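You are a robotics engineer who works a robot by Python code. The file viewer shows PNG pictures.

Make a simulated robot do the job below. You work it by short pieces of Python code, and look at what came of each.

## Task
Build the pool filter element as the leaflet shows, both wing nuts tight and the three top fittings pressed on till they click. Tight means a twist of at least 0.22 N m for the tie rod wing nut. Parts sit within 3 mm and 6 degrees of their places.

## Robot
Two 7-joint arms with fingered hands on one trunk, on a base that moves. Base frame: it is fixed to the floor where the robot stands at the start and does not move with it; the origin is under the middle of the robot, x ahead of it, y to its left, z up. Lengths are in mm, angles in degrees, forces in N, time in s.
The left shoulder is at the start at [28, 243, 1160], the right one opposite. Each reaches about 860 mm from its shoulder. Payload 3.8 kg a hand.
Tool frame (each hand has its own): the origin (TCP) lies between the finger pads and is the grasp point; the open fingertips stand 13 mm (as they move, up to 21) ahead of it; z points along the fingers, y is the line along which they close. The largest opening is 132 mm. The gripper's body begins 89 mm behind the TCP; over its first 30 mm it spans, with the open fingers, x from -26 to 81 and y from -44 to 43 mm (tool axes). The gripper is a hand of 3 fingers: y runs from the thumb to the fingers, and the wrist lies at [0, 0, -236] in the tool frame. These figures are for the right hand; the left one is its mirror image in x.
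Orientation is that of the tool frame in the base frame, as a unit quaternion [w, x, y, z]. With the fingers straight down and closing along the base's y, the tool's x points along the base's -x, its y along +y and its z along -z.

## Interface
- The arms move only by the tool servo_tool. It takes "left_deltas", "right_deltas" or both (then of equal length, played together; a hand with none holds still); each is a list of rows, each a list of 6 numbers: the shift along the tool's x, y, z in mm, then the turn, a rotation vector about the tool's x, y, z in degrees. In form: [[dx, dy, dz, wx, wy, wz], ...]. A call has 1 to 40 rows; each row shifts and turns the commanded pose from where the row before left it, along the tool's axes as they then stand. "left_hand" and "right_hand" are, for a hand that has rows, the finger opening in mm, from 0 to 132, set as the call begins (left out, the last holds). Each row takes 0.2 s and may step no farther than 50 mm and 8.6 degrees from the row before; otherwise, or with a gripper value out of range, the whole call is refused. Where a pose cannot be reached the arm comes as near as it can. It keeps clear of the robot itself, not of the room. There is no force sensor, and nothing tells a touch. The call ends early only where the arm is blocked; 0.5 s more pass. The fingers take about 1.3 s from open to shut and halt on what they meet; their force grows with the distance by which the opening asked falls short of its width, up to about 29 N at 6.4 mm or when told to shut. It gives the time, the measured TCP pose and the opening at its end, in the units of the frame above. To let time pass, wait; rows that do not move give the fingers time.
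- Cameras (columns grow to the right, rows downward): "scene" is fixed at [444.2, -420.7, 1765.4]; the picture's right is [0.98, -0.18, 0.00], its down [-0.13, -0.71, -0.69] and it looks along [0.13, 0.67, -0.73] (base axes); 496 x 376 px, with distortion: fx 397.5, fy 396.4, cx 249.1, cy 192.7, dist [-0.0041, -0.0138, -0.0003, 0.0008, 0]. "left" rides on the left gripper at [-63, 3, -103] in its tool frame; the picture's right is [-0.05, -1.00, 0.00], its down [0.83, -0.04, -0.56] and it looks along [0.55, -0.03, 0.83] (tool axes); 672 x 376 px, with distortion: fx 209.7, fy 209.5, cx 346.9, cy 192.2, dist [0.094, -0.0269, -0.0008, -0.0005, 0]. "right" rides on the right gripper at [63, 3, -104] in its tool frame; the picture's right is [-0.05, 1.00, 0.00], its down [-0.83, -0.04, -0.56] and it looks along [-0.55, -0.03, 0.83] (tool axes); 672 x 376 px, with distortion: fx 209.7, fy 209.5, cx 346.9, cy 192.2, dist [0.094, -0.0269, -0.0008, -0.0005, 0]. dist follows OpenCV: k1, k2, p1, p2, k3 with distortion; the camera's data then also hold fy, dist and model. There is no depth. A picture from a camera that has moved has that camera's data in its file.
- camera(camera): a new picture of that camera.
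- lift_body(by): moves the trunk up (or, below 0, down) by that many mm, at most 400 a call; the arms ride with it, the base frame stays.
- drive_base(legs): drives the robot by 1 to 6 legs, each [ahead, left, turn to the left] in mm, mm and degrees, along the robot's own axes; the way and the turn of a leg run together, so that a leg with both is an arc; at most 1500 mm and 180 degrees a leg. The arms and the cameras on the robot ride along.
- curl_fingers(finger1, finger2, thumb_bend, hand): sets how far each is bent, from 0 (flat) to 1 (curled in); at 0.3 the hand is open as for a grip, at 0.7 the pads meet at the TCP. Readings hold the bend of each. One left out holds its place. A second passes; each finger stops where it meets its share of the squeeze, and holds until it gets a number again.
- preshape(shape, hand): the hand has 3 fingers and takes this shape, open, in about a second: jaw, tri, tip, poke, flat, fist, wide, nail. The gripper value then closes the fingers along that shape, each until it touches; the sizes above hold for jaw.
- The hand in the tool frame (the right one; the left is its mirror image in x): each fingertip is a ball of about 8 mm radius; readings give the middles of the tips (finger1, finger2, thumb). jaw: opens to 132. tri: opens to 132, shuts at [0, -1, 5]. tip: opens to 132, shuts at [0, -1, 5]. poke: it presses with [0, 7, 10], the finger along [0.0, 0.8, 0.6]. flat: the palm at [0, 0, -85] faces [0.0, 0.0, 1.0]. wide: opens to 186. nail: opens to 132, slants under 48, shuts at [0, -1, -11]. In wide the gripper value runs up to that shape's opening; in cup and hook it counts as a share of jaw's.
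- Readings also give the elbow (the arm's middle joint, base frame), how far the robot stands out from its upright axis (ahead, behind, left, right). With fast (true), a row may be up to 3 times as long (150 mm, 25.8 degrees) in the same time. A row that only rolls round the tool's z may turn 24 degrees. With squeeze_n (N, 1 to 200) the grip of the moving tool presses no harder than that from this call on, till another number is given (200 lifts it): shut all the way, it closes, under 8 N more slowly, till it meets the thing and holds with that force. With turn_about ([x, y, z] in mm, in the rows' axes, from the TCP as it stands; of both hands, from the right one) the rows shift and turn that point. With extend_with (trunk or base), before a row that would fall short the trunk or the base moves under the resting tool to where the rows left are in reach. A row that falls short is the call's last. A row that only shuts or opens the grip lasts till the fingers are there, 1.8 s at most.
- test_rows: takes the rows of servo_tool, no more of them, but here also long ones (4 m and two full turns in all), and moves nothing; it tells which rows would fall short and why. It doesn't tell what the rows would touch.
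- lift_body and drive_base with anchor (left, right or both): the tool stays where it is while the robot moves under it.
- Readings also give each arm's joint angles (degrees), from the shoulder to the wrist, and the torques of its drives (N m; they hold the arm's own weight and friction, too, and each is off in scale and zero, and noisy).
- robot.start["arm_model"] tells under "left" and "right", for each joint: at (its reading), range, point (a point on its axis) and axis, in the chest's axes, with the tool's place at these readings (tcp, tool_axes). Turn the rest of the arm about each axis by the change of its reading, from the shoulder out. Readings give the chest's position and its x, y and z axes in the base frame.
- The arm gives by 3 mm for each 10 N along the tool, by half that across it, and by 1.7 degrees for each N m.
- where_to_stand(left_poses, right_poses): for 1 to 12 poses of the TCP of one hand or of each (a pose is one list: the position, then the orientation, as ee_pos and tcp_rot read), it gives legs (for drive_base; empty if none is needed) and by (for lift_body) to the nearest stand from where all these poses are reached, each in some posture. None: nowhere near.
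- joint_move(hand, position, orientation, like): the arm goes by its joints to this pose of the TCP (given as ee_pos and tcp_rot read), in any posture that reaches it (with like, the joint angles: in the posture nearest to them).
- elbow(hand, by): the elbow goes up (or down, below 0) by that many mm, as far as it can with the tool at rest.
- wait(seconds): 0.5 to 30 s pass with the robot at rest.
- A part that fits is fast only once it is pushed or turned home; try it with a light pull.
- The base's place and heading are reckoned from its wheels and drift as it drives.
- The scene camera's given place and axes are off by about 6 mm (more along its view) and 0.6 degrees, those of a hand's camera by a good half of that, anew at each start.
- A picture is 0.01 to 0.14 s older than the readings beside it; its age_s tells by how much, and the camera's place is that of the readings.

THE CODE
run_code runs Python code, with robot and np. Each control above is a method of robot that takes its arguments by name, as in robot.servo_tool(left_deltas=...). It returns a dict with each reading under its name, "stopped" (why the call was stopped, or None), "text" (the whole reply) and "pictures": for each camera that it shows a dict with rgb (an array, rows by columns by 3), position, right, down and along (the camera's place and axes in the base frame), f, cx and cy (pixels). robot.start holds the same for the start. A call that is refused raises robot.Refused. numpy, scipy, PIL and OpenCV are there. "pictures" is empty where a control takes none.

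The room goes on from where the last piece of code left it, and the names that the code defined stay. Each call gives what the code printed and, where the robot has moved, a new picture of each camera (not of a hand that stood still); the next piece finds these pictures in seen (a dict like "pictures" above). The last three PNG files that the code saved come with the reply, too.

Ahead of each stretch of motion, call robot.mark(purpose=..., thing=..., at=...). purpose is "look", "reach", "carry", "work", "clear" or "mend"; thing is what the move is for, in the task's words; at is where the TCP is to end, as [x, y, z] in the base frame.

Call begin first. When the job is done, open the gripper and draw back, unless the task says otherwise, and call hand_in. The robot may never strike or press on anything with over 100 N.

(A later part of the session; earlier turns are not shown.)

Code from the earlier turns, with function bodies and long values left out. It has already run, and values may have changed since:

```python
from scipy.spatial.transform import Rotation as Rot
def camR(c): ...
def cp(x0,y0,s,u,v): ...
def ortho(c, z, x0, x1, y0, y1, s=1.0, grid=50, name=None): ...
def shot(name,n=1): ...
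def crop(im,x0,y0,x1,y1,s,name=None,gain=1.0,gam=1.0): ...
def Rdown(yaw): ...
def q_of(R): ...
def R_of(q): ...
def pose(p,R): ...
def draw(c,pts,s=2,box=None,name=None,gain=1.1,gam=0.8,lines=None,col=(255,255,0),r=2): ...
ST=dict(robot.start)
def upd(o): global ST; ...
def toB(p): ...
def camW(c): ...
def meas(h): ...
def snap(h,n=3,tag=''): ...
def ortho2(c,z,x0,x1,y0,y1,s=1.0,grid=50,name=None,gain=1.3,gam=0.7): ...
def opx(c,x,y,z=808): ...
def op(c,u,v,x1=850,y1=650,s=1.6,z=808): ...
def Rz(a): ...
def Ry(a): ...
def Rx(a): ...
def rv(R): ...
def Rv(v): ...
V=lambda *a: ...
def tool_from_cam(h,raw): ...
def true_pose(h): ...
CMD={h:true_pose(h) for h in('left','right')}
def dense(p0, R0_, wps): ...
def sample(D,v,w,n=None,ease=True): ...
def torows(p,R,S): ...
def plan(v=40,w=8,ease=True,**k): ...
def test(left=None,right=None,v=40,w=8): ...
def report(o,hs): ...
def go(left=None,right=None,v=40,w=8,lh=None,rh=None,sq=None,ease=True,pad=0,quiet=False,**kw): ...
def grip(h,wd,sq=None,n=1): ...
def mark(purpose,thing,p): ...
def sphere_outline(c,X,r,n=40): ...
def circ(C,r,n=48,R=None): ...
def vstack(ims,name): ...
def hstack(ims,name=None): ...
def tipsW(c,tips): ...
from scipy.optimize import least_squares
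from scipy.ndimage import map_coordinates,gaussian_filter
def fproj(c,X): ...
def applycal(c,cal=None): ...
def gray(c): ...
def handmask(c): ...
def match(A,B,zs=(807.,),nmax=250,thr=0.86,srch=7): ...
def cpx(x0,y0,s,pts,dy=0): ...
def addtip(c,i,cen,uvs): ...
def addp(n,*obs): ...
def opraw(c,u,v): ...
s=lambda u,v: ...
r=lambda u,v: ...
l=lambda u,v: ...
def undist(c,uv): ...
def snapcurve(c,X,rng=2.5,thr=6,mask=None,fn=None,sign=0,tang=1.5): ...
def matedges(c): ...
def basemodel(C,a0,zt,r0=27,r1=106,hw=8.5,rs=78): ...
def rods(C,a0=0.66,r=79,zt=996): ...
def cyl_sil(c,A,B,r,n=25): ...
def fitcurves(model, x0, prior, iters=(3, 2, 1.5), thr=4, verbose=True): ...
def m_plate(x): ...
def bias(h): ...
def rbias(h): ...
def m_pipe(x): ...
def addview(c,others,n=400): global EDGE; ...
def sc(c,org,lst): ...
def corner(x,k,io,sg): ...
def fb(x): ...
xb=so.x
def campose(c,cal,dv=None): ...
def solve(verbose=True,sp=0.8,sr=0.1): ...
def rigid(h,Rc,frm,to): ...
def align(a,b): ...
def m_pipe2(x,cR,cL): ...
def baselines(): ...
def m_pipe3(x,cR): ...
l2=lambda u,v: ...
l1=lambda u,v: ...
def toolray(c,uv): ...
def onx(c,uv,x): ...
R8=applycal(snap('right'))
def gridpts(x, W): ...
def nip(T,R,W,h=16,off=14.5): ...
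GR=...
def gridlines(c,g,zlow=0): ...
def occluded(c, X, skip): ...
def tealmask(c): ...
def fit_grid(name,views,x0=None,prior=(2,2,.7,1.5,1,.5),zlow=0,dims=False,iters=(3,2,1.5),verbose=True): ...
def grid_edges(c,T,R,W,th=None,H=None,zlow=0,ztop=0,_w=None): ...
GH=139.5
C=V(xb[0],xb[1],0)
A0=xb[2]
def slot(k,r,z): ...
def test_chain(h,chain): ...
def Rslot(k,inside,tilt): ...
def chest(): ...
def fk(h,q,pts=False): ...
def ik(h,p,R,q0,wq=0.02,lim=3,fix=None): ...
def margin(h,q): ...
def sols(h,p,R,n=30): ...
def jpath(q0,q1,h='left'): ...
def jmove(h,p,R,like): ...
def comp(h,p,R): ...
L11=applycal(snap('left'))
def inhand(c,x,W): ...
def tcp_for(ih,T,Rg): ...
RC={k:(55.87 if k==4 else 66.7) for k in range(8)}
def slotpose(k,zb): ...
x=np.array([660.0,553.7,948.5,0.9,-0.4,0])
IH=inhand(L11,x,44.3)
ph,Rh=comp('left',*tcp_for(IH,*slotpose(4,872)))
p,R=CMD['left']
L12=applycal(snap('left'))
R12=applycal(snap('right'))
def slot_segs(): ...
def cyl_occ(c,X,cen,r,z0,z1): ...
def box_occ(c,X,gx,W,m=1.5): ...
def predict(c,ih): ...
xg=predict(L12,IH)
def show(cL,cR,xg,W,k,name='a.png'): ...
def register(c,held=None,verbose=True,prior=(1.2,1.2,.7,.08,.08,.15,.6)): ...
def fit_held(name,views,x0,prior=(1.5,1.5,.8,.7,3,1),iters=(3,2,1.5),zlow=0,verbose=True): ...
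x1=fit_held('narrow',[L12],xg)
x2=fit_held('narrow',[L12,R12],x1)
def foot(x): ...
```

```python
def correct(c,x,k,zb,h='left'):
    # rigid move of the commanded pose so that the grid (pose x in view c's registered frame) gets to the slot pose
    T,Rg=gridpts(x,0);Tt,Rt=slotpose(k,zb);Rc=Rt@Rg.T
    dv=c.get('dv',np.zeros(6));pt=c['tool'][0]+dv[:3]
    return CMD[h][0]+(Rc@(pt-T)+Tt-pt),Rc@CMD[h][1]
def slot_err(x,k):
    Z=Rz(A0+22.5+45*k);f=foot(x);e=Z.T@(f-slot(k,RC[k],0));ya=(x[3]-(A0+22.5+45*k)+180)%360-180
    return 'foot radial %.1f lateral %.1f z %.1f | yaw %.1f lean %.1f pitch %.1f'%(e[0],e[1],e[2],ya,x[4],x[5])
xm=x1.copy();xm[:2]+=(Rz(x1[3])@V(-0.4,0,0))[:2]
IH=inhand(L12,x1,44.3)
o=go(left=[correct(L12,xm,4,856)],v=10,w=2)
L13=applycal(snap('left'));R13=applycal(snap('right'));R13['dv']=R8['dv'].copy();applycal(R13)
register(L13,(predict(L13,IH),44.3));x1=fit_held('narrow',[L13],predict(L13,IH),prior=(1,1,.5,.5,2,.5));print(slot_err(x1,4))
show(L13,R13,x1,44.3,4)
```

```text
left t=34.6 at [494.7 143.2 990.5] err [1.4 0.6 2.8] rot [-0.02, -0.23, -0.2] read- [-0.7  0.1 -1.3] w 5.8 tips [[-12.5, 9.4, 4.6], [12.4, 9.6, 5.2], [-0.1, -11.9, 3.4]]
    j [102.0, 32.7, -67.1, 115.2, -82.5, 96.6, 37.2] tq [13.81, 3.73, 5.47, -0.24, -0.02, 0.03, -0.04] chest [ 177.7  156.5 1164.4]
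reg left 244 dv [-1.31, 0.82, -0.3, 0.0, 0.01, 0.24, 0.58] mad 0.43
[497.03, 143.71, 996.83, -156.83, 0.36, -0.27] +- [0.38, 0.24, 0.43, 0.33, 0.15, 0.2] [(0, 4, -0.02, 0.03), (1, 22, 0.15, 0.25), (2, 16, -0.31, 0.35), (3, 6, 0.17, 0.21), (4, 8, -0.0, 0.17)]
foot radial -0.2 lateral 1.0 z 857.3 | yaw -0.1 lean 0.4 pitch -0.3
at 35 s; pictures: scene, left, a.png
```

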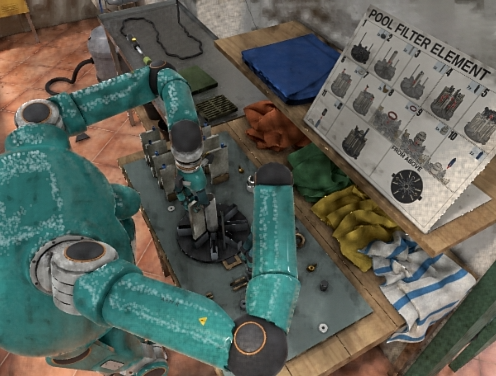

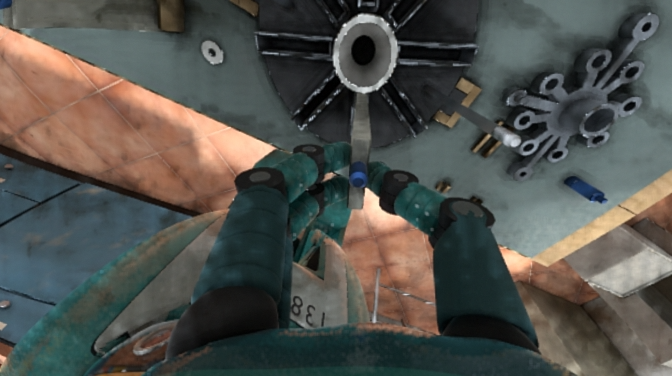

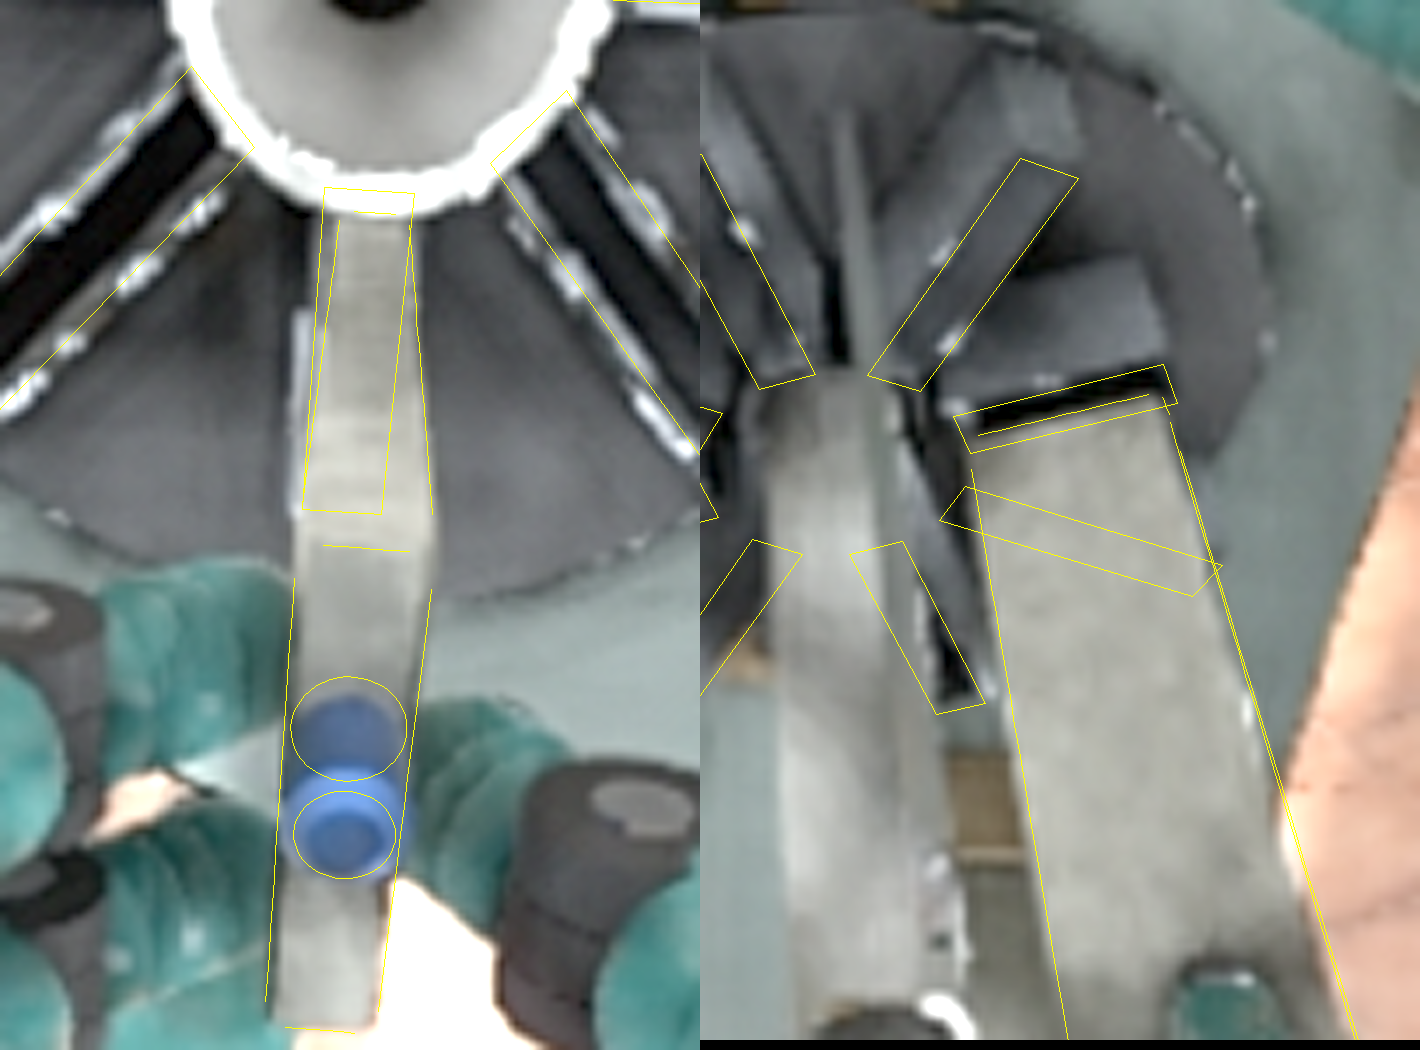

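```python
IH=inhand(L13,x1,44.3)
a=correct(L13,x1,4,854);b=correct(L13,x1,4,817.5)
o=go(left=[(a[0],a[1],1),b],v=8,w=2)
L14=applycal(snap('left'))
register(L14,(predict(L14,IH),44.3));print(slot_err(predict(L14,IH),4));x1=fit_held('narrow',[L14],predict(L14,IH),prior=(1,1,2,.5,2,.5),zlow=36);print(slot_err(x1,4))
R14=applycal(snap('right'));R14['dv']=R8['dv'].copy();applycal(R14)
show(L14,R14,x1,44.3,4)
```

```text
left t=36.3 at [493.2 142.2 949.9] err [ 0.7 -0.3  2. ] rot [0.01, -0.14, -0.24] read- [-1.7  1.   0.9] w 5.8 tips [[-12.5, 9.4, 4.6], [12.4, 9.6, 5.2], [-0.1, -11.9, 3.4]]
    j [98.7, 31.4, -70.8, 115.6, -87.3, 94.4, 37.4] tq [12.64, 3.84, 3.62, 0.06, -0.21, 0.14, 0.03] chest [ 177.9  155.4 1164.1]
reg left 171 dv [-1.31, 0.68, 0.1, 0.01, 0.01, 0.08, 0.62] mad 0.58
foot radial 1.2 lateral 0.4 z 817.1 | yaw -0.2 lean -0.1 pitch -0.1
[496.31, 143.22, 958.32, -156.89, 0.09, 0.08] +- [0.55, 0.34, 0.87, 0.35, 0.24, 0.47] [(0, 2, 0.15, 0.15), (1, 13, 0.16, 0.16), (2, 13, -0.19, 0.31), (3, 8, 0.36, 0.78)]
foot radial -0.2 lateral 0.5 z 818.8 | yaw -0.1 lean 0.1 pitch 0.1
at 36 s; pictures: scene, left, a.png
```

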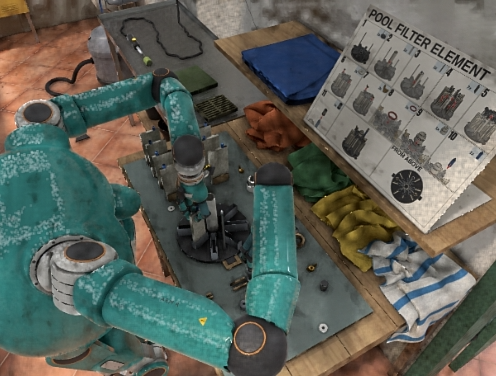

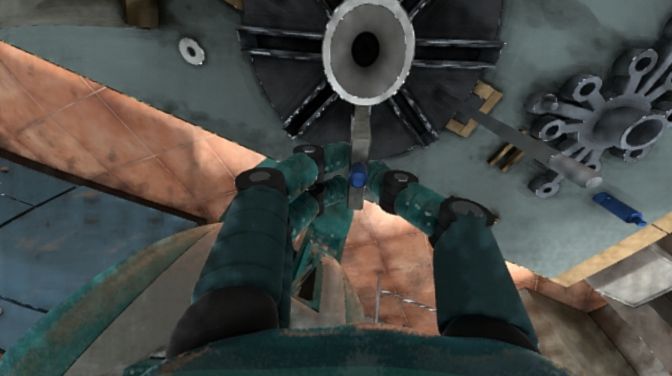

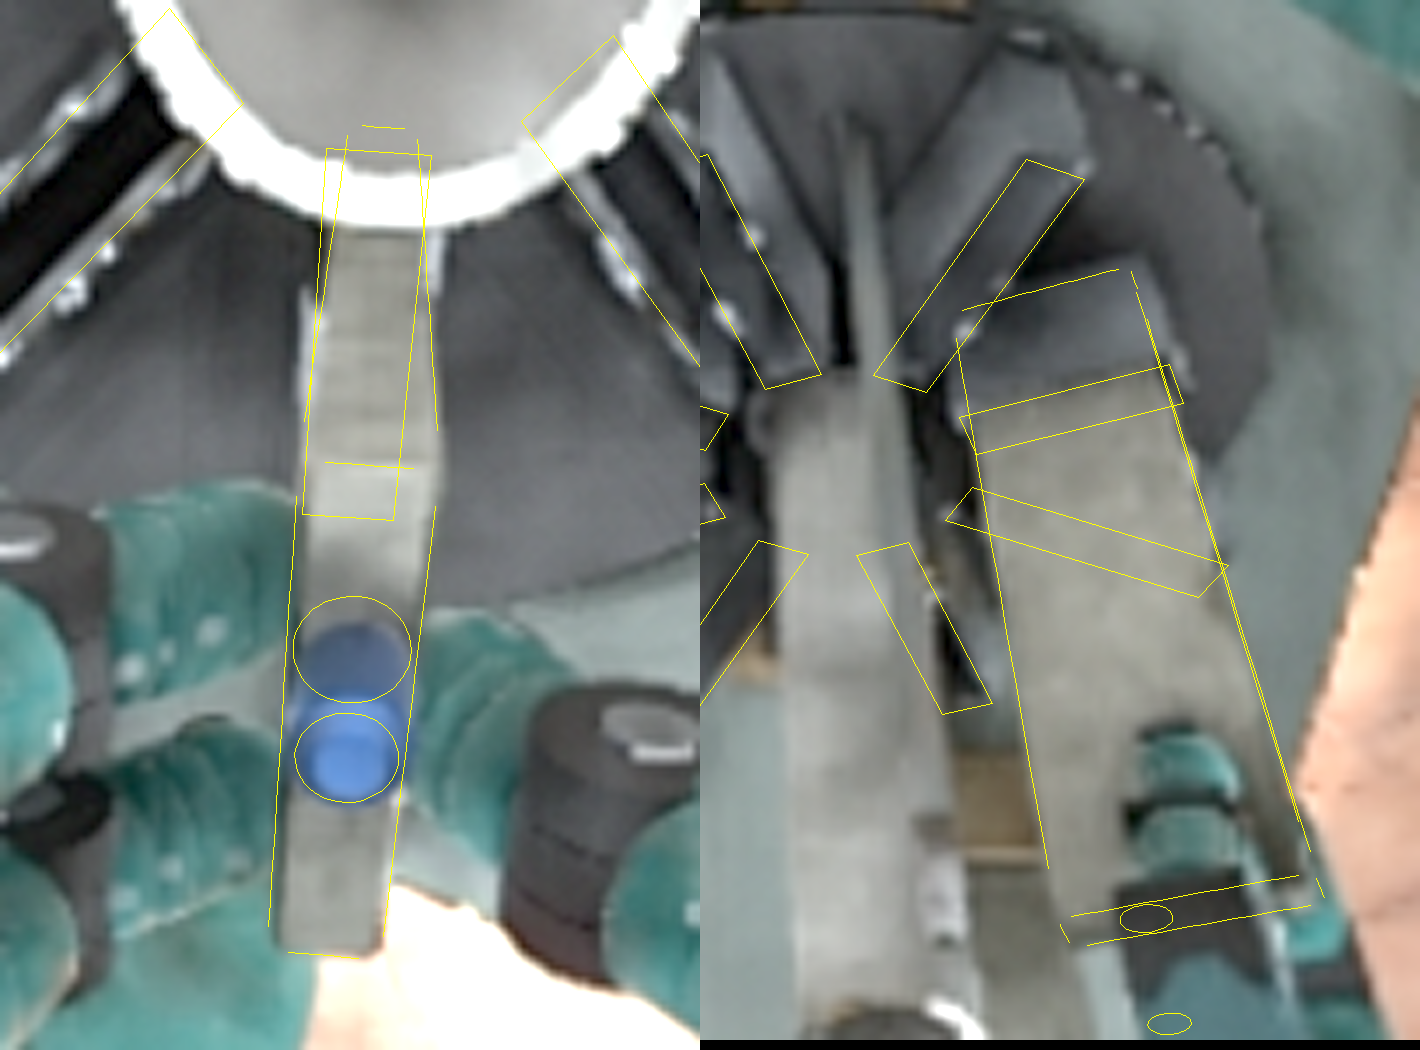

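```python
IHN=inhand(L14,x1,44.3);print(IHN[0],np.round(IHN[1],3).tolist())
GR['narrow']['xs']=np.r_[slot(4,RC[4],958.5),A0+202.5,0,0];GR['narrow']['t1']=ST['time']
for k in GR:
    if k!='narrow': GR[k]['W']=65.8
def handpts(h,w):
    ws=[0,6,25,70,132];ty=w/2+8;dy=np.interp(w,ws,[22,24,32,51,78]);dz=np.interp(w,ws,[-12,-13,-14,-15.6,-17]);my=np.interp(w,ws,[42,43,47.5,57,68]);mz=np.interp(w,ws,[-40,-41,-43,-49,-54])
    P_=[];r=[]
    for x,sg in((12,1),(-12,1),(0,-1)):
        J=[V(x,sg*ty-.7,5),V(x,sg*dy-.7,dz),V(x,sg*my,mz),V(x,sg*30,-88)]
        for a,b,ra in zip(J[:-1],J[1:],(8.2,9.5,11)):
            for s_ in np.linspace(0,1,7): P_.append(a+s_*(b-a));r.append(ra)
    sx=1 if h=='right' else -1
    for y in(-16,0,16):
        for z in(-105,-135,-170,-205,-236): P_.append(V(0,y*(z>-150),z));r.append(30 if z>-150 else 42)
        P_.append(V(sx*66,y,-108));r.append(20)
    return np.array(P_),np.array(r)
def d_box(X,T,R,lo,hi):
    Q=(X-T)@R;d=np.maximum(np.maximum(lo-Q,Q-hi),0);ins=np.minimum(np.maximum(lo-Q,Q-hi).max(1),0);return np.linalg.norm(d,axis=1)+ins
def d_cyl(X,cen,r,z0,z1):
    a=np.linalg.norm(X[:,:2]-cen[:2],axis=1)-r;b=np.maximum(z0-X[:,2],X[:,2]-z1)
    return np.hypot(np.maximum(a,0),np.maximum(b,0))+np.minimum(np.maximum(a,b),0)
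EXTRA={'outlet':(V(743.7,273.7,0),23,809,854),'manifold':(V(597,-77,0),90,809,827),'spigot':(V(597,-77,0),20,809,856),'tube':(V(536,-169,0),7,809,862),'ring':(V(749.5,17,0),23,809,822)}
def obst(X,skip=None,slots=True):
    out={}
    for k,g in GR.items():
        T,R=gridpts(g['x'],0);out['hold'+k]=d_box(X,T,R,V(-33,-12,-GH),V(33,12,-GH+32)) if k!=skip else np.full(len(X),99.)
        if k==skip: continue
        if 't0' in g and 'xs' not in g: continue
        T,R=gridpts(g.get('xs',g['x']),0);W=g['W']
        out[k]=np.minimum(d_box(X,T,R,V(-W/2,-5,-GH),V(W/2,5,0)),d_cyl(X,nip(T,R,W),5,T[2],T[2]+16))
    for n,rd in zip(('rodL','rodR'),rods(C,A0)): out[n]=d_cyl(X,rd[0],3.2,819,995.5)
    out['pipe']=d_cyl(X,C,16,819,971.5);out['shelf']=d_box(X,V(0,0,0),np.eye(3),V(795,-330,1115),V(1200,670,1500))
    if slots: out['slots']=d_cyl(X,C,104,809,852)
    for n,e in EXTRA.items(): out[n]=d_cyl(X,*e)
    return out
def clearance(h,wps,w,held=None,skip=None,start=None,thr=12,slots=True):
    D=dense(*(start or CMD[h]),wps);HP,hr=handpts(h,w);best={}
    if held is not None:
        ih,W=held;a,b,c_=np.meshgrid(np.linspace(-W/2,W/2,12),[-5,5],np.linspace(-GH,0,8));GP=ih[0]+np.c_[a.ravel(),b.ravel(),c_.ravel()]@ih[1].T
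    for p,R in D[::3]+[D[-1]]:
        for nm,X,r in [('hand',p+HP@R.T,hr)]+([('load',p+GP@R.T,0)] if held is not None else []):
            for k,d in obst(X,skip,slots or nm=='hand').items():
                v=float((d-r).min());best[nm+'-'+k]=min(best.get(nm+'-'+k,1e9),v)
    print('clear:',{k:round(v,1) for k,v in sorted(best.items(),key=lambda kv:kv[1]) if v<thr});return best
LEAN=3.7
def grasp_ih(inside,tilt,rt,depth=13.):
    # grid frame: a outward, c up.  returns (top centre, axes) in the tool frame
    R=Rv(V(0,tilt,0))@Rdown(180 if inside else 0)@Rx(-LEAN)
    tip=V(rt-66.7,0,-depth);p=tip-R@V(0,-1.3,4.5)
    return R.T@(-p),R.T
ih=grasp_ih(True,0,66.7+3.8);print(ih[0],np.round(ih[1],3).tolist())
JOB={'N1':(2,False,12,85.),'F1':(1,True,12,85.),'F2':(0,False,0,76.),'N2':(7,False,0,76.),'N3':(6,False,12,85.),'N4':(3,True,0,76.),'F3':(5,True,12,85.)}
def pick_pose(n):
    k,ins,tilt,rt=JOB[n];ih=grasp_ih(ins,tilt,rt,14 if tilt else 13);return tcp_for(ih,*gridpts(GR[n]['x'],0)),ih
for n in JOB:
    (p,R),ih=pick_pose(n);k=JOB[n][0];a=tcp_for(ih,*slotpose(k,870));b=tcp_for(ih,*slotpose(k,819))
    print(n,p,end=' ');clearance('left',[b],7,start=a,skip=n,thr=8);clearance('left',[a],22,start=b,skip=n,thr=8)
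```

```text
[-4.2 -0.9 -8.4] [[1.0, -0.002, 0.006], [-0.003, -0.998, 0.062], [0.006, -0.062, -0.998]]
[-3.8 -0.5 -8.5] [[1.0, -0.0, 0.0], [-0.0, -0.998, 0.065], [-0.0, -0.065, -0.998]]
N1 [519.9 358.9 939. ] clear: {'hand-rodL': 3.5}
clear: {'hand-rodL': 2.7}
F1 [642.3 360.3 939. ] clear: {'hand-rodL': 3.5}
clear: {'hand-rodL': 2.7}
F2 [670.2 424.9 940.1] clear: {}
clear: {}
N2 [509.3 423.1 940.1] clear: {}
clear: {}
N3 [518.6 487.4 939. ] clear: {'hand-rodR': 3.5}
clear: {'hand-rodR': 2.7}
N4 [489.4 551.3 940.1] clear: {}
clear: {}
F3 [641.  488.7 939. ] clear: {'hand-rodR': 3.5}
clear: {'hand-rodR': 2.7}
at 36 s; pictures: none, as the robot has not moved
```

```python
def go(left=None,right=None,v=40,w=8,lh=None,rh=None,sq=None,ease=True,pad=0,lead=0,quiet=False,**kw):
    S=plan(v,w,ease,left=left,right=right)
    a={h+'_deltas':[[0.]*6]*lead+torows(*CMD[h],S[h])+[[0.]*6]*pad for h in S}
    if lh is not None:a['left_hand']=lh
    if rh is not None:a['right_hand']=rh
    if sq is not None:a['squeeze_n']=sq
    o=upd(robot.servo_tool(**a,**kw))
    for h in S: CMD[h]=S[h][-1]
    if o.get('stopped'): print(o['text'])
    if not quiet: report(o,S)
    return o
def release_grid(thing,wd=32,zup=1015):
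    p,R=CMD['left'];mark('clear',thing,(p[0],p[1],zup))
    return go(left=[(V(p[0],p[1],zup),R)],lh=wd,lead=2,v=35)
def reach_grid(n,via=()):
    (p,R),ih=pick_pose(n);mark('reach','grid',p)
    pc=p-V(0.7,-0.4,0)
    wps=list(via)+[(V(pc[0],pc[1],1010),R,25),(pc,R)]
    b=clearance('left',wps,32,thr=10)
    assert min(b.values())>3
    go(left=wps,lh=32,v=42)
    c=applycal(snap('left'));x=fit_grid(n,[c],zlow=32,prior=(1.5,1.5,.3,.4,.4,.3))
    g=dict(x=x,W=65.8)
    hstack([draw(c,None,6,(305,30,415,240),None,1.4,.7,lines=gridlines(c,g)),crop(c['rgb'],305,30,415,240,6,None,1.4,.7)],'b.png')
    print('grid in hand',inhand(c,x,65.8)[0],'wanted',ih[0]);return c,x
release_grid('narrow grid')
cg,xg=reach_grid('N1')
```

```text
left t=38.4 at [ 492.6  143.7 1016.6] err [0.  1.3 1.6] rot [-0.0, -0.13, -0.16] read- [ 0.2 -1.6  0.2] w 32.2 tips [[-12.4, 23.7, 4.7], [12.4, 24.1, 5.8], [-0.1, -25.2, 4.1]]
    j [104.6, 32.9, -64.7, 114.0, -78.9, 98.9, 37.2] tq [14.38, 3.84, 5.28, -0.54, 0.03, 0.23, 0.07] chest [ 178.4  155.4 1163.9]
clear: {'hand-N1': 9.7}
left t=40.7 at [519.6 361.4 938.9] err [ 0.4  2.  -0.1] rot [0.07, 0.01, 0.02] read- [-1.9 -1.3 -0.7] w 32.2 tips [[-12.4, 23.7, 4.7], [12.4, 24.1, 5.8], [-0.1, -25.2, 4.1]]
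    j [82.0, 67.7, -63.7, 122.7, -79.9, 96.4, -16.3] tq [12.25, 6.06, 5.09, 0.73, 0.07, 0.04, 0.01] chest [ 178.3  155.5 1164.2]
[500.66, 358.15, 948.47, 0.83, 0.12, -0.01] +- [0.95, 0.14, 0.3, 0.25, 0.14, 0.29] [(0, 22, 0.01, 0.19), (1, 19, -0.03, 0.08), (3, 14, 0.76, 0.87), (4, 5, -0.19, 0.19)]
grid in hand [20.6 -2.6 -5.6] wanted [20.8 -0.7 -5.4]
at 41 s; pictures: scene, left, b.png
```

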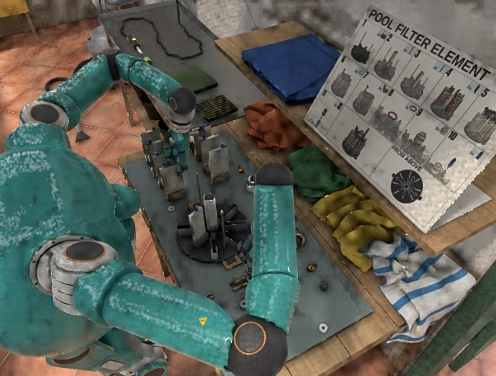

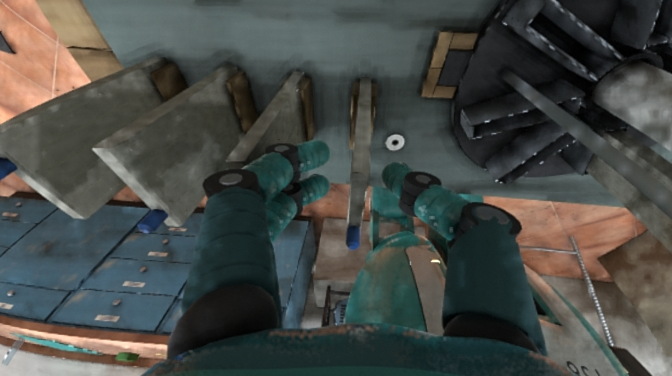

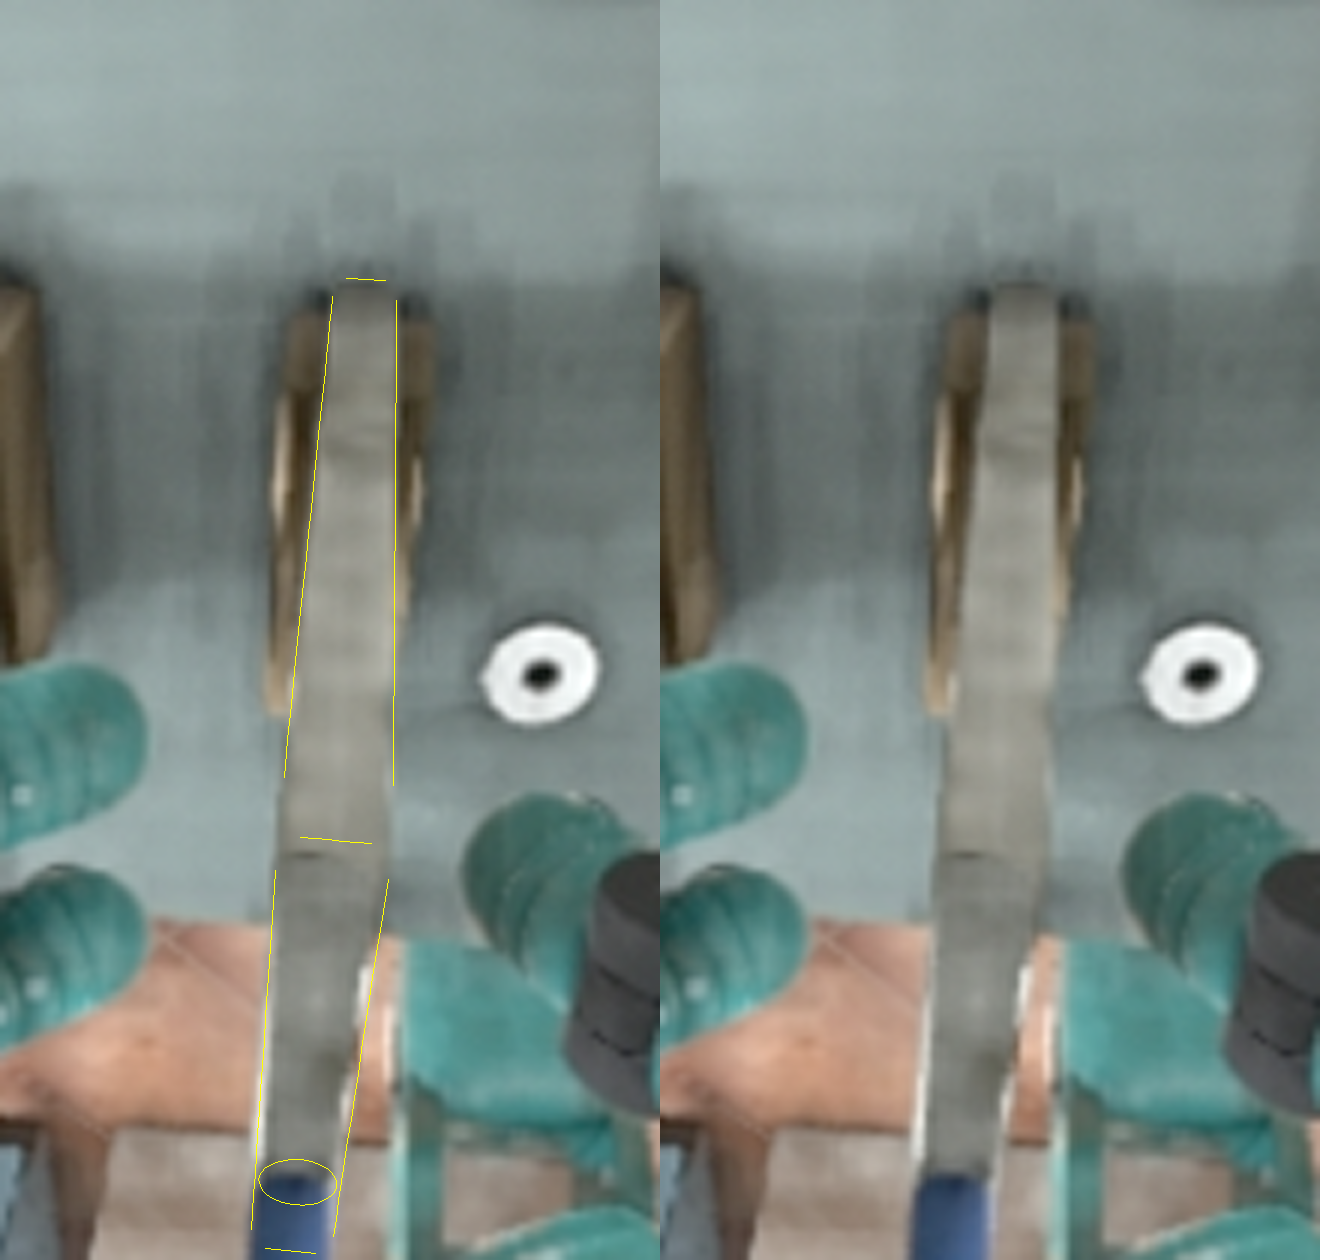

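```python
def close_grid(n,c,x,dr=0.):
    (p,R),ih=pick_pose(n);x=x.copy();x[:2]+=(Rz(x[3])@V(dr,0,0))[:2];x[3]=GR[n]['x'][3];x[4:]=0
    pt,Rt=tcp_for(ih,*gridpts(x,0));pc,Rc=c['tool']
    go(left=[(CMD['left'][0]+(pt-pc),Rt@Rc.T@CMD['left'][1])],lh=0,sq=20,pad=2)
    c2=applycal(snap('left'));x2=fit_grid(n,[c2],x0=x,zlow=32,prior=(.5,1.5,.3,.3,1,.2))
    IH=inhand(c2,x2,65.8);print('in hand',IH[0],np.round(rv(IH[1]@ih[1].T),2));return c2,IH
def carry_grid(n,IH,via,zb=866,check=True):
    k=JOB[n][0];ph,Rh=tcp_for(IH,*slotpose(k,zb));ph=ph-BIAS_SLOT
    p,R=CMD['left'];wps=via(p,R,ph,Rh)+[(ph,Rh)]
    b=clearance('left',wps,7,held=(IH,65.8),skip=n,thr=14)
    assert min(b.values())>4
    o=test(left=wps,v=45)
    assert 'every row' in o['text']
    mark('carry','grid',tcp_for(IH,*slotpose(k,819))[0]);GR[n]['t0']=ST['time']+.01
    go(left=wps,v=45)
    return look_slot(n,IH)
def look_slot(n,IH,zlow=0,prior=(1,1,.6,.6,2.5,.7),both=False,iters=(4,2.5,1.5)):
    k=JOB[n][0];c=applycal(snap('left'));r=applycal(snap('right'));r['dv']=R8['dv'].copy();applycal(r)
    register(c,(predict(c,IH),65.8));x0=predict(c,IH);print('pred',slot_err(x0,k))
    x=fit_held(n,[c,r] if both else [c],x0,prior=prior,zlow=zlow,iters=iters);print('fit ',slot_err(x,k))
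    show(c,r,x,65.8,k);return c,r,x
BIAS_SLOT=V(-0.7,0.7,1.0)
cg2,IH=close_grid('N1',cg,xg,-1.0)
def via(p,R,ph,Rh):
    out=Rz(A0+22.5+45*2)@V(1,0,0)
    return [(V(p[0],p[1],1000),R,12),(V(505,335,1010),Rz(25)@R,20),(ph+out*38+V(0,0,12),Rh,18),(ph+V(0,0,10),Rh,8)]
cs,rs,xs=carry_grid('N1',IH,via)
```

```text
left t=41.8 at [518.3 358.9 939.2] err [-0.2  1.6  0.1] rot [0.08, 0.03, 0.09] read- [-0.3 -2.  -0.1] w 1.7 tips [[-12.1, 10.5, 6.3], [12.5, 11.2, 5.2], [0.8, -14.2, 4.4]]
    j [82.2, 67.3, -63.7, 122.7, -79.9, 96.4, -15.8] tq [12.4, 5.7, 4.75, 0.22, 0.23, 0.15, -0.04] chest [ 178.2  155.4 1164.2]
[499.61, 357.57, 948.43, 0.9, 0.14, -0.0] +- [0.46, 0.12, 0.3, 0.21, 0.15, 0.2] [(0, 17, 0.0, 0.13), (1, 21, 0.0, 0.16), (3, 8, 0.43, 0.43), (4, 13, -0.59, 0.63)]
in hand [20.2 -0.8 -5.2] [-0.1 -0.  -0.2]
clear: {'hand-rodL': 5.6, 'load-slots': 13.0}
18 rows: every row is in reach
left fingertips at the last pose, as now bent (base frame): [[400.0, 388.0, 988.0], [415.0, 370.0, 993.0], [426.0, 394.0, 990.0]]
left t=45.9 at [514.5 243.4 995.9] err [0.9 0.5 0.6] rot [0.08, -0.05, -0.13] read- [-0.3 -1.  -1.1] w 6.1 tips [[-12.4, 10.5, 5.8], [11.6, 9.5, 5.2], [0.0, -12.6, 3.7]]
    j [97.7, 64.9, -68.1, 132.2, -81.0, 76.6, 111.8] tq [11.97, 4.5, 4.82, -0.26, -0.1, -0.27, -0.05] chest [ 179.5  156.2 1163.4]
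reg left 38 dv [-1.35, -0.44, -0.11, -0.01, 0.02, -0.01, 0.39] mad 0.2
pred foot radial -0.5 lateral -0.1 z 865.5 | yaw -0.1 lean -0.1 pitch -0.1
[520.77, 226.47, 1004.85, 112.9, -0.64, -0.27] +- [0.34, 0.74, 0.58, 0.29, 0.15, 0.37] [(0, 19, -0.1, 0.16), (1, 20, 0.12, 0.15), (2, 6, 0.01, 0.06), (4, 5, 0.43, 0.48), (5, 13, -0.5, 0.6)]
fit  foot radial 0.5 lateral -1.0 z 865.4 | yaw -0.4 lean -0.6 pitch -0.3
at 46 s; pictures: scene, left, a.png
```

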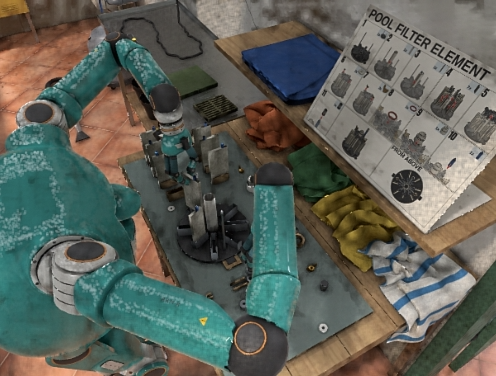

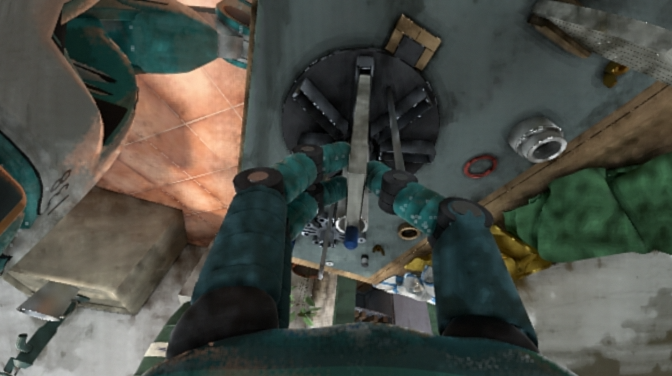

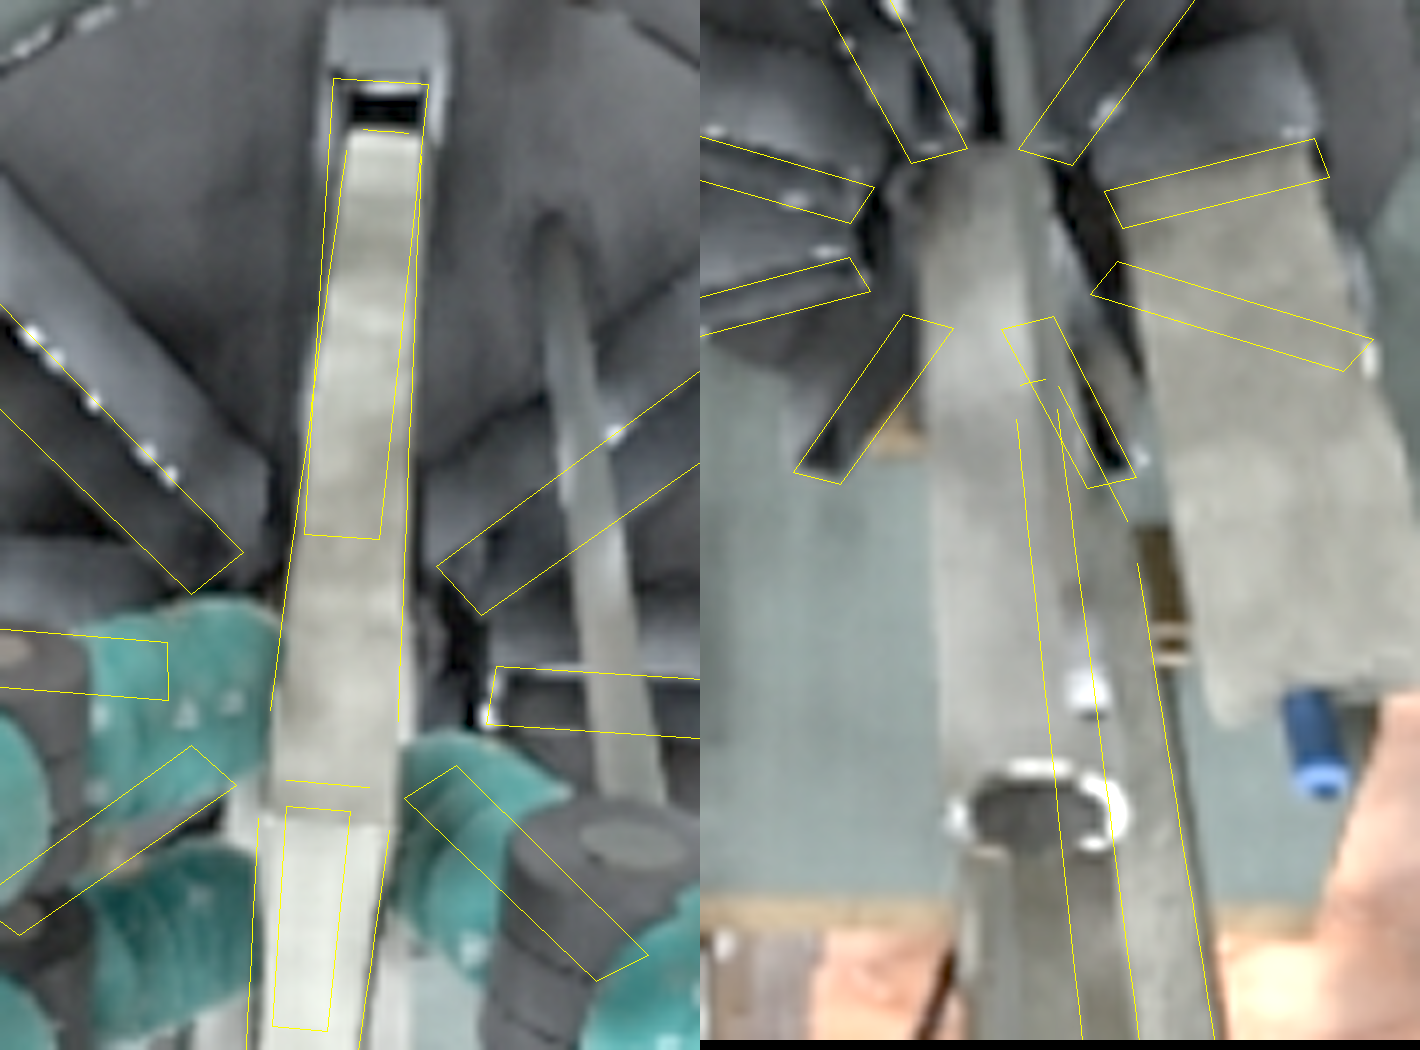

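```python
ims=[]
for c in (cg2,cs):
    g=dict(x=predict(c,IH),W=65.8)
    ims+=[draw(c,None,6.5,(332,60,388,260),None,1.4,.7,lines=gridlines(c,g)),crop(c['rgb'],332,60,388,260,6.5,None,1.4,.7)]
hstack(ims,'a.png')
S_=applycal(snap('scene'));g=dict(x=xs,W=65.8)
hstack([draw(S_,None,8,(165,160,255,270),None,1.4,.7,lines=gridlines(S_,g)),crop(S_['rgb'],165,160,255,270,8,None,1.4,.7)],'b.png')
```

```text
at 46 s; pictures: a.png, b.png
```

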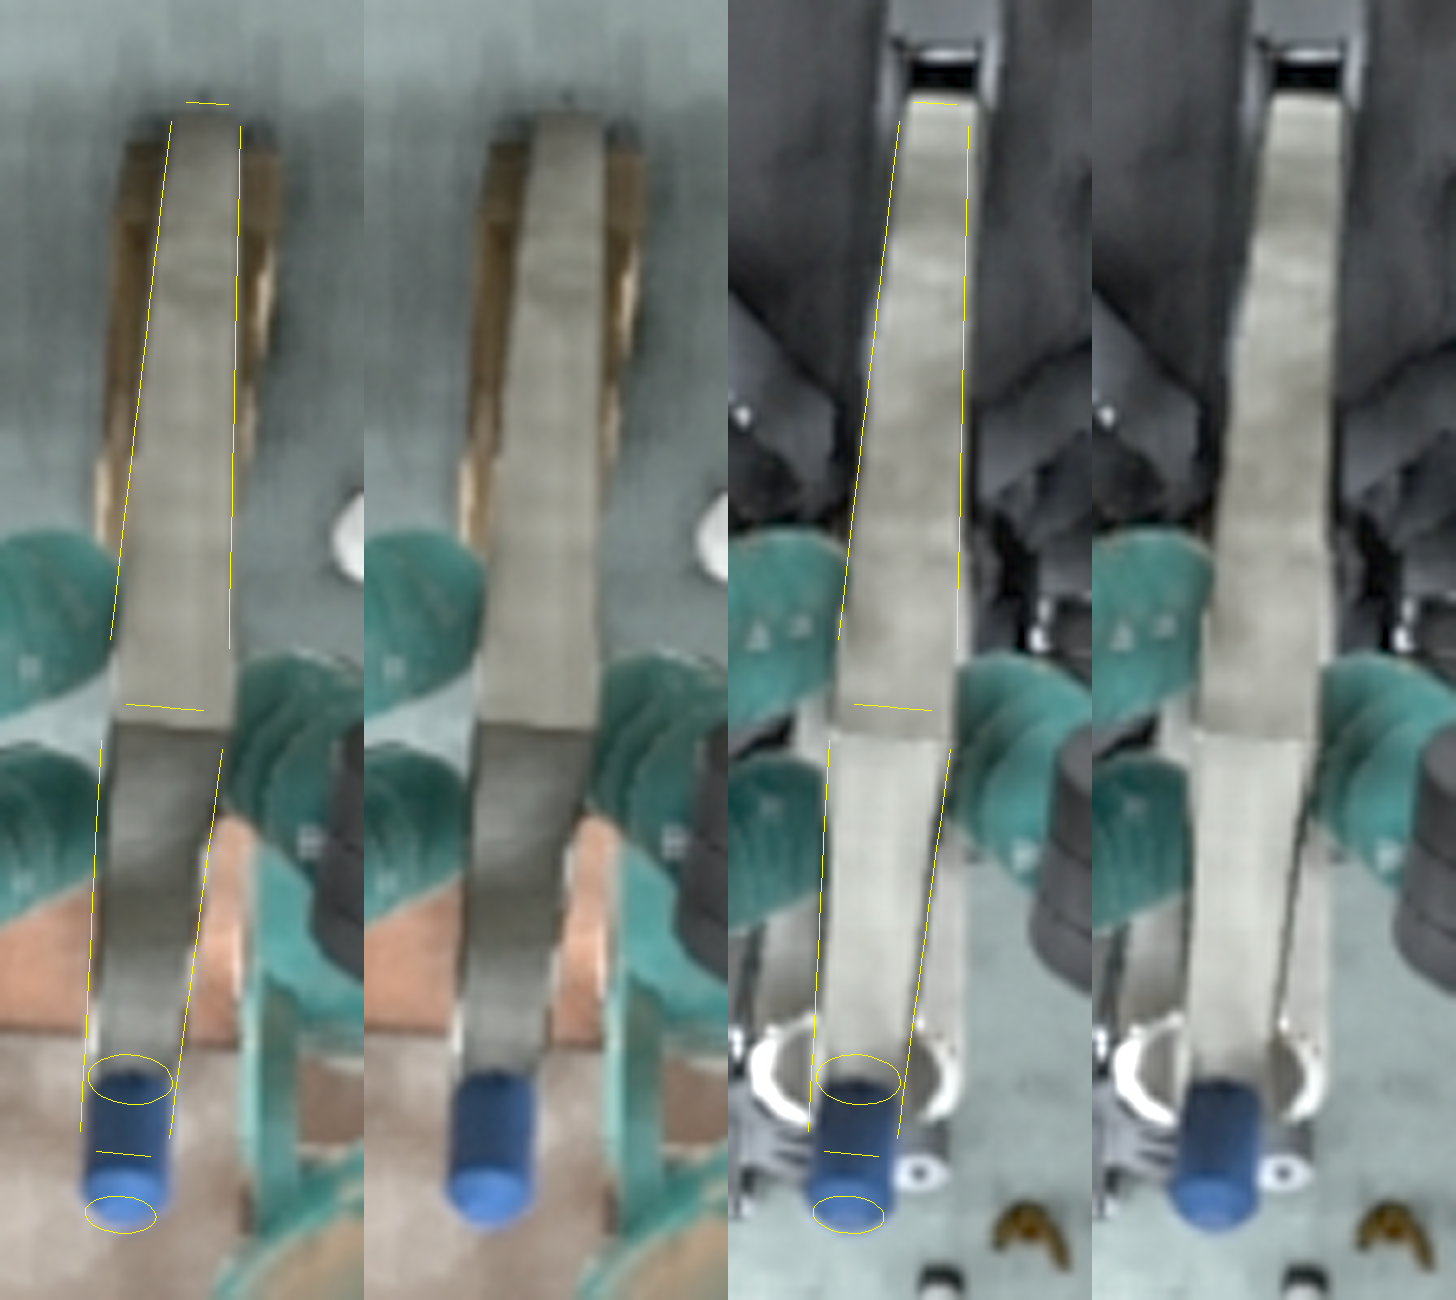

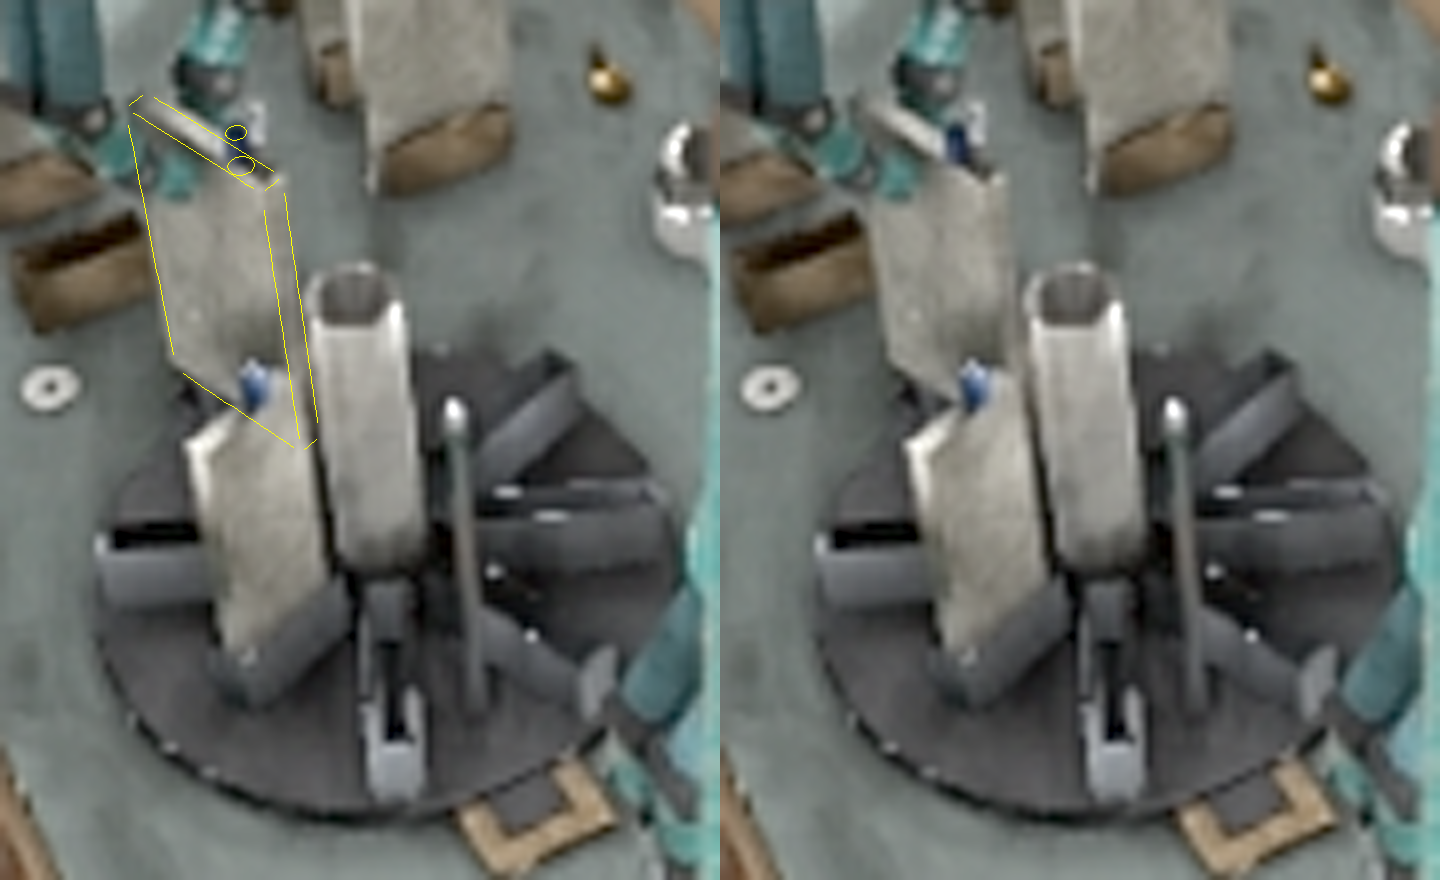

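```python
GT=949.2;GH=140.
for g in GR.values(): g['x'][2]=GT
GR['narrow']['xs'][2]=959.2
def nip(T,R,W,h=14.5,off=14.5): return T+R@V(-W/2+off,0,h)
blue=lambda a:200*(a[...,2]-a[...,0])/(a[...,2]+a[...,0]+30)
def fit_grid(name,views,x0=None,prior=(2,2,.7,1.5,1,.5),zlow=0,iters=(3,2,1.5),verbose=True,usenip=True):
    g=GR[name];x0=np.array(g['x'] if x0 is None else x0,float);keeps={};W=g['W']
    T0,R0_=gridpts(x0,W);sel=[(c,R0_.T@(c['position']-T0)) for c in views]
    def model(x):
        T,R=gridpts(x,W);out=[]
        for c,cl in sel:
            cc={'position':T+R@cl}
            for j,(X,sil,kind) in enumerate(grid_edges(cc,T,R,W,zlow=zlow)):
                if not sil and kind!='te': continue
                key=(c['id'],j)
                if key not in keeps:
                    oc=occluded(c,X,name)|cyl_occ(c,X,C,18,819,973)
                    for rd in rods(C,A0): oc|=cyl_occ(c,X,rd[0],4.5,819,996)
                    if kind in('te','t'):
                        u=fproj(c,X);un=np.linspace(*fproj(c,np.array([nip(T,R,W,0),nip(T,R,W)])),8);rr=6.5*c['f']/np.linalg.norm(c['position']-T)
                        oc|=np.linalg.norm(u[:,None]-un[None],axis=2).min(1)<rr
                    keeps[key]=~oc
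                out.append((c,X,dict(mask=tealmask(c) if kind!='te' else None,keep=keeps[key],thr=7 if sil else 3.5,tang=1.0)))
            if usenip and np.linalg.norm(cl)<200 and abs(cl[0]+W/2-14.5)>30:
                for L in cyl_sil(c,nip(T,R,W,2),nip(T,R,W,10),4.6,6): out.append((c,L,dict(fn=blue,thr=6,tang=.7)))
        return out
    return fitcurves(model,x0,prior,iters=iters,verbose=verbose)
def swing(x,deg,rt=18.):
    T,R=gridpts(x,0);gp=T+R@V(rt,0,-14);y=x.copy();y[5]+=deg;T2,R2_=gridpts(y,0);y[:3]=gp-R2_@V(rt,0,-14);return y
x0=predict(cs,IH);x0[2]+=0.7;x0[:2]+=(Rz(x0[3])@V(-1.4,0,0))[:2];x0=swing(x0,-1.3)
xs=fit_held('N1',[cs],x0,prior=(1,1,.5,.6,2.5,.9));print(slot_err(xs,2))
show(cs,rs,xs,65.8,2)
```

```text
[521.93, 224.08, 1005.44, 113.09, -0.62, -1.47] +- [0.2, 0.34, 0.46, 0.32, 0.17, 0.15] [(0, 18, -0.17, 0.17), (1, 19, 0.26, 0.26), (2, 6, -0.03, 0.17), (3, 6, -0.02, 0.04), (5, 2, -0.47, 0.68), (6, 9, -0.85, 0.88), (7, 4, -1.41, 1.41), (8, 6, 0.01, 0.07)]
foot radial 0.8 lateral -1.1 z 865.5 | yaw -0.2 lean -0.6 pitch -1.5
at 46 s; pictures: a.png
```

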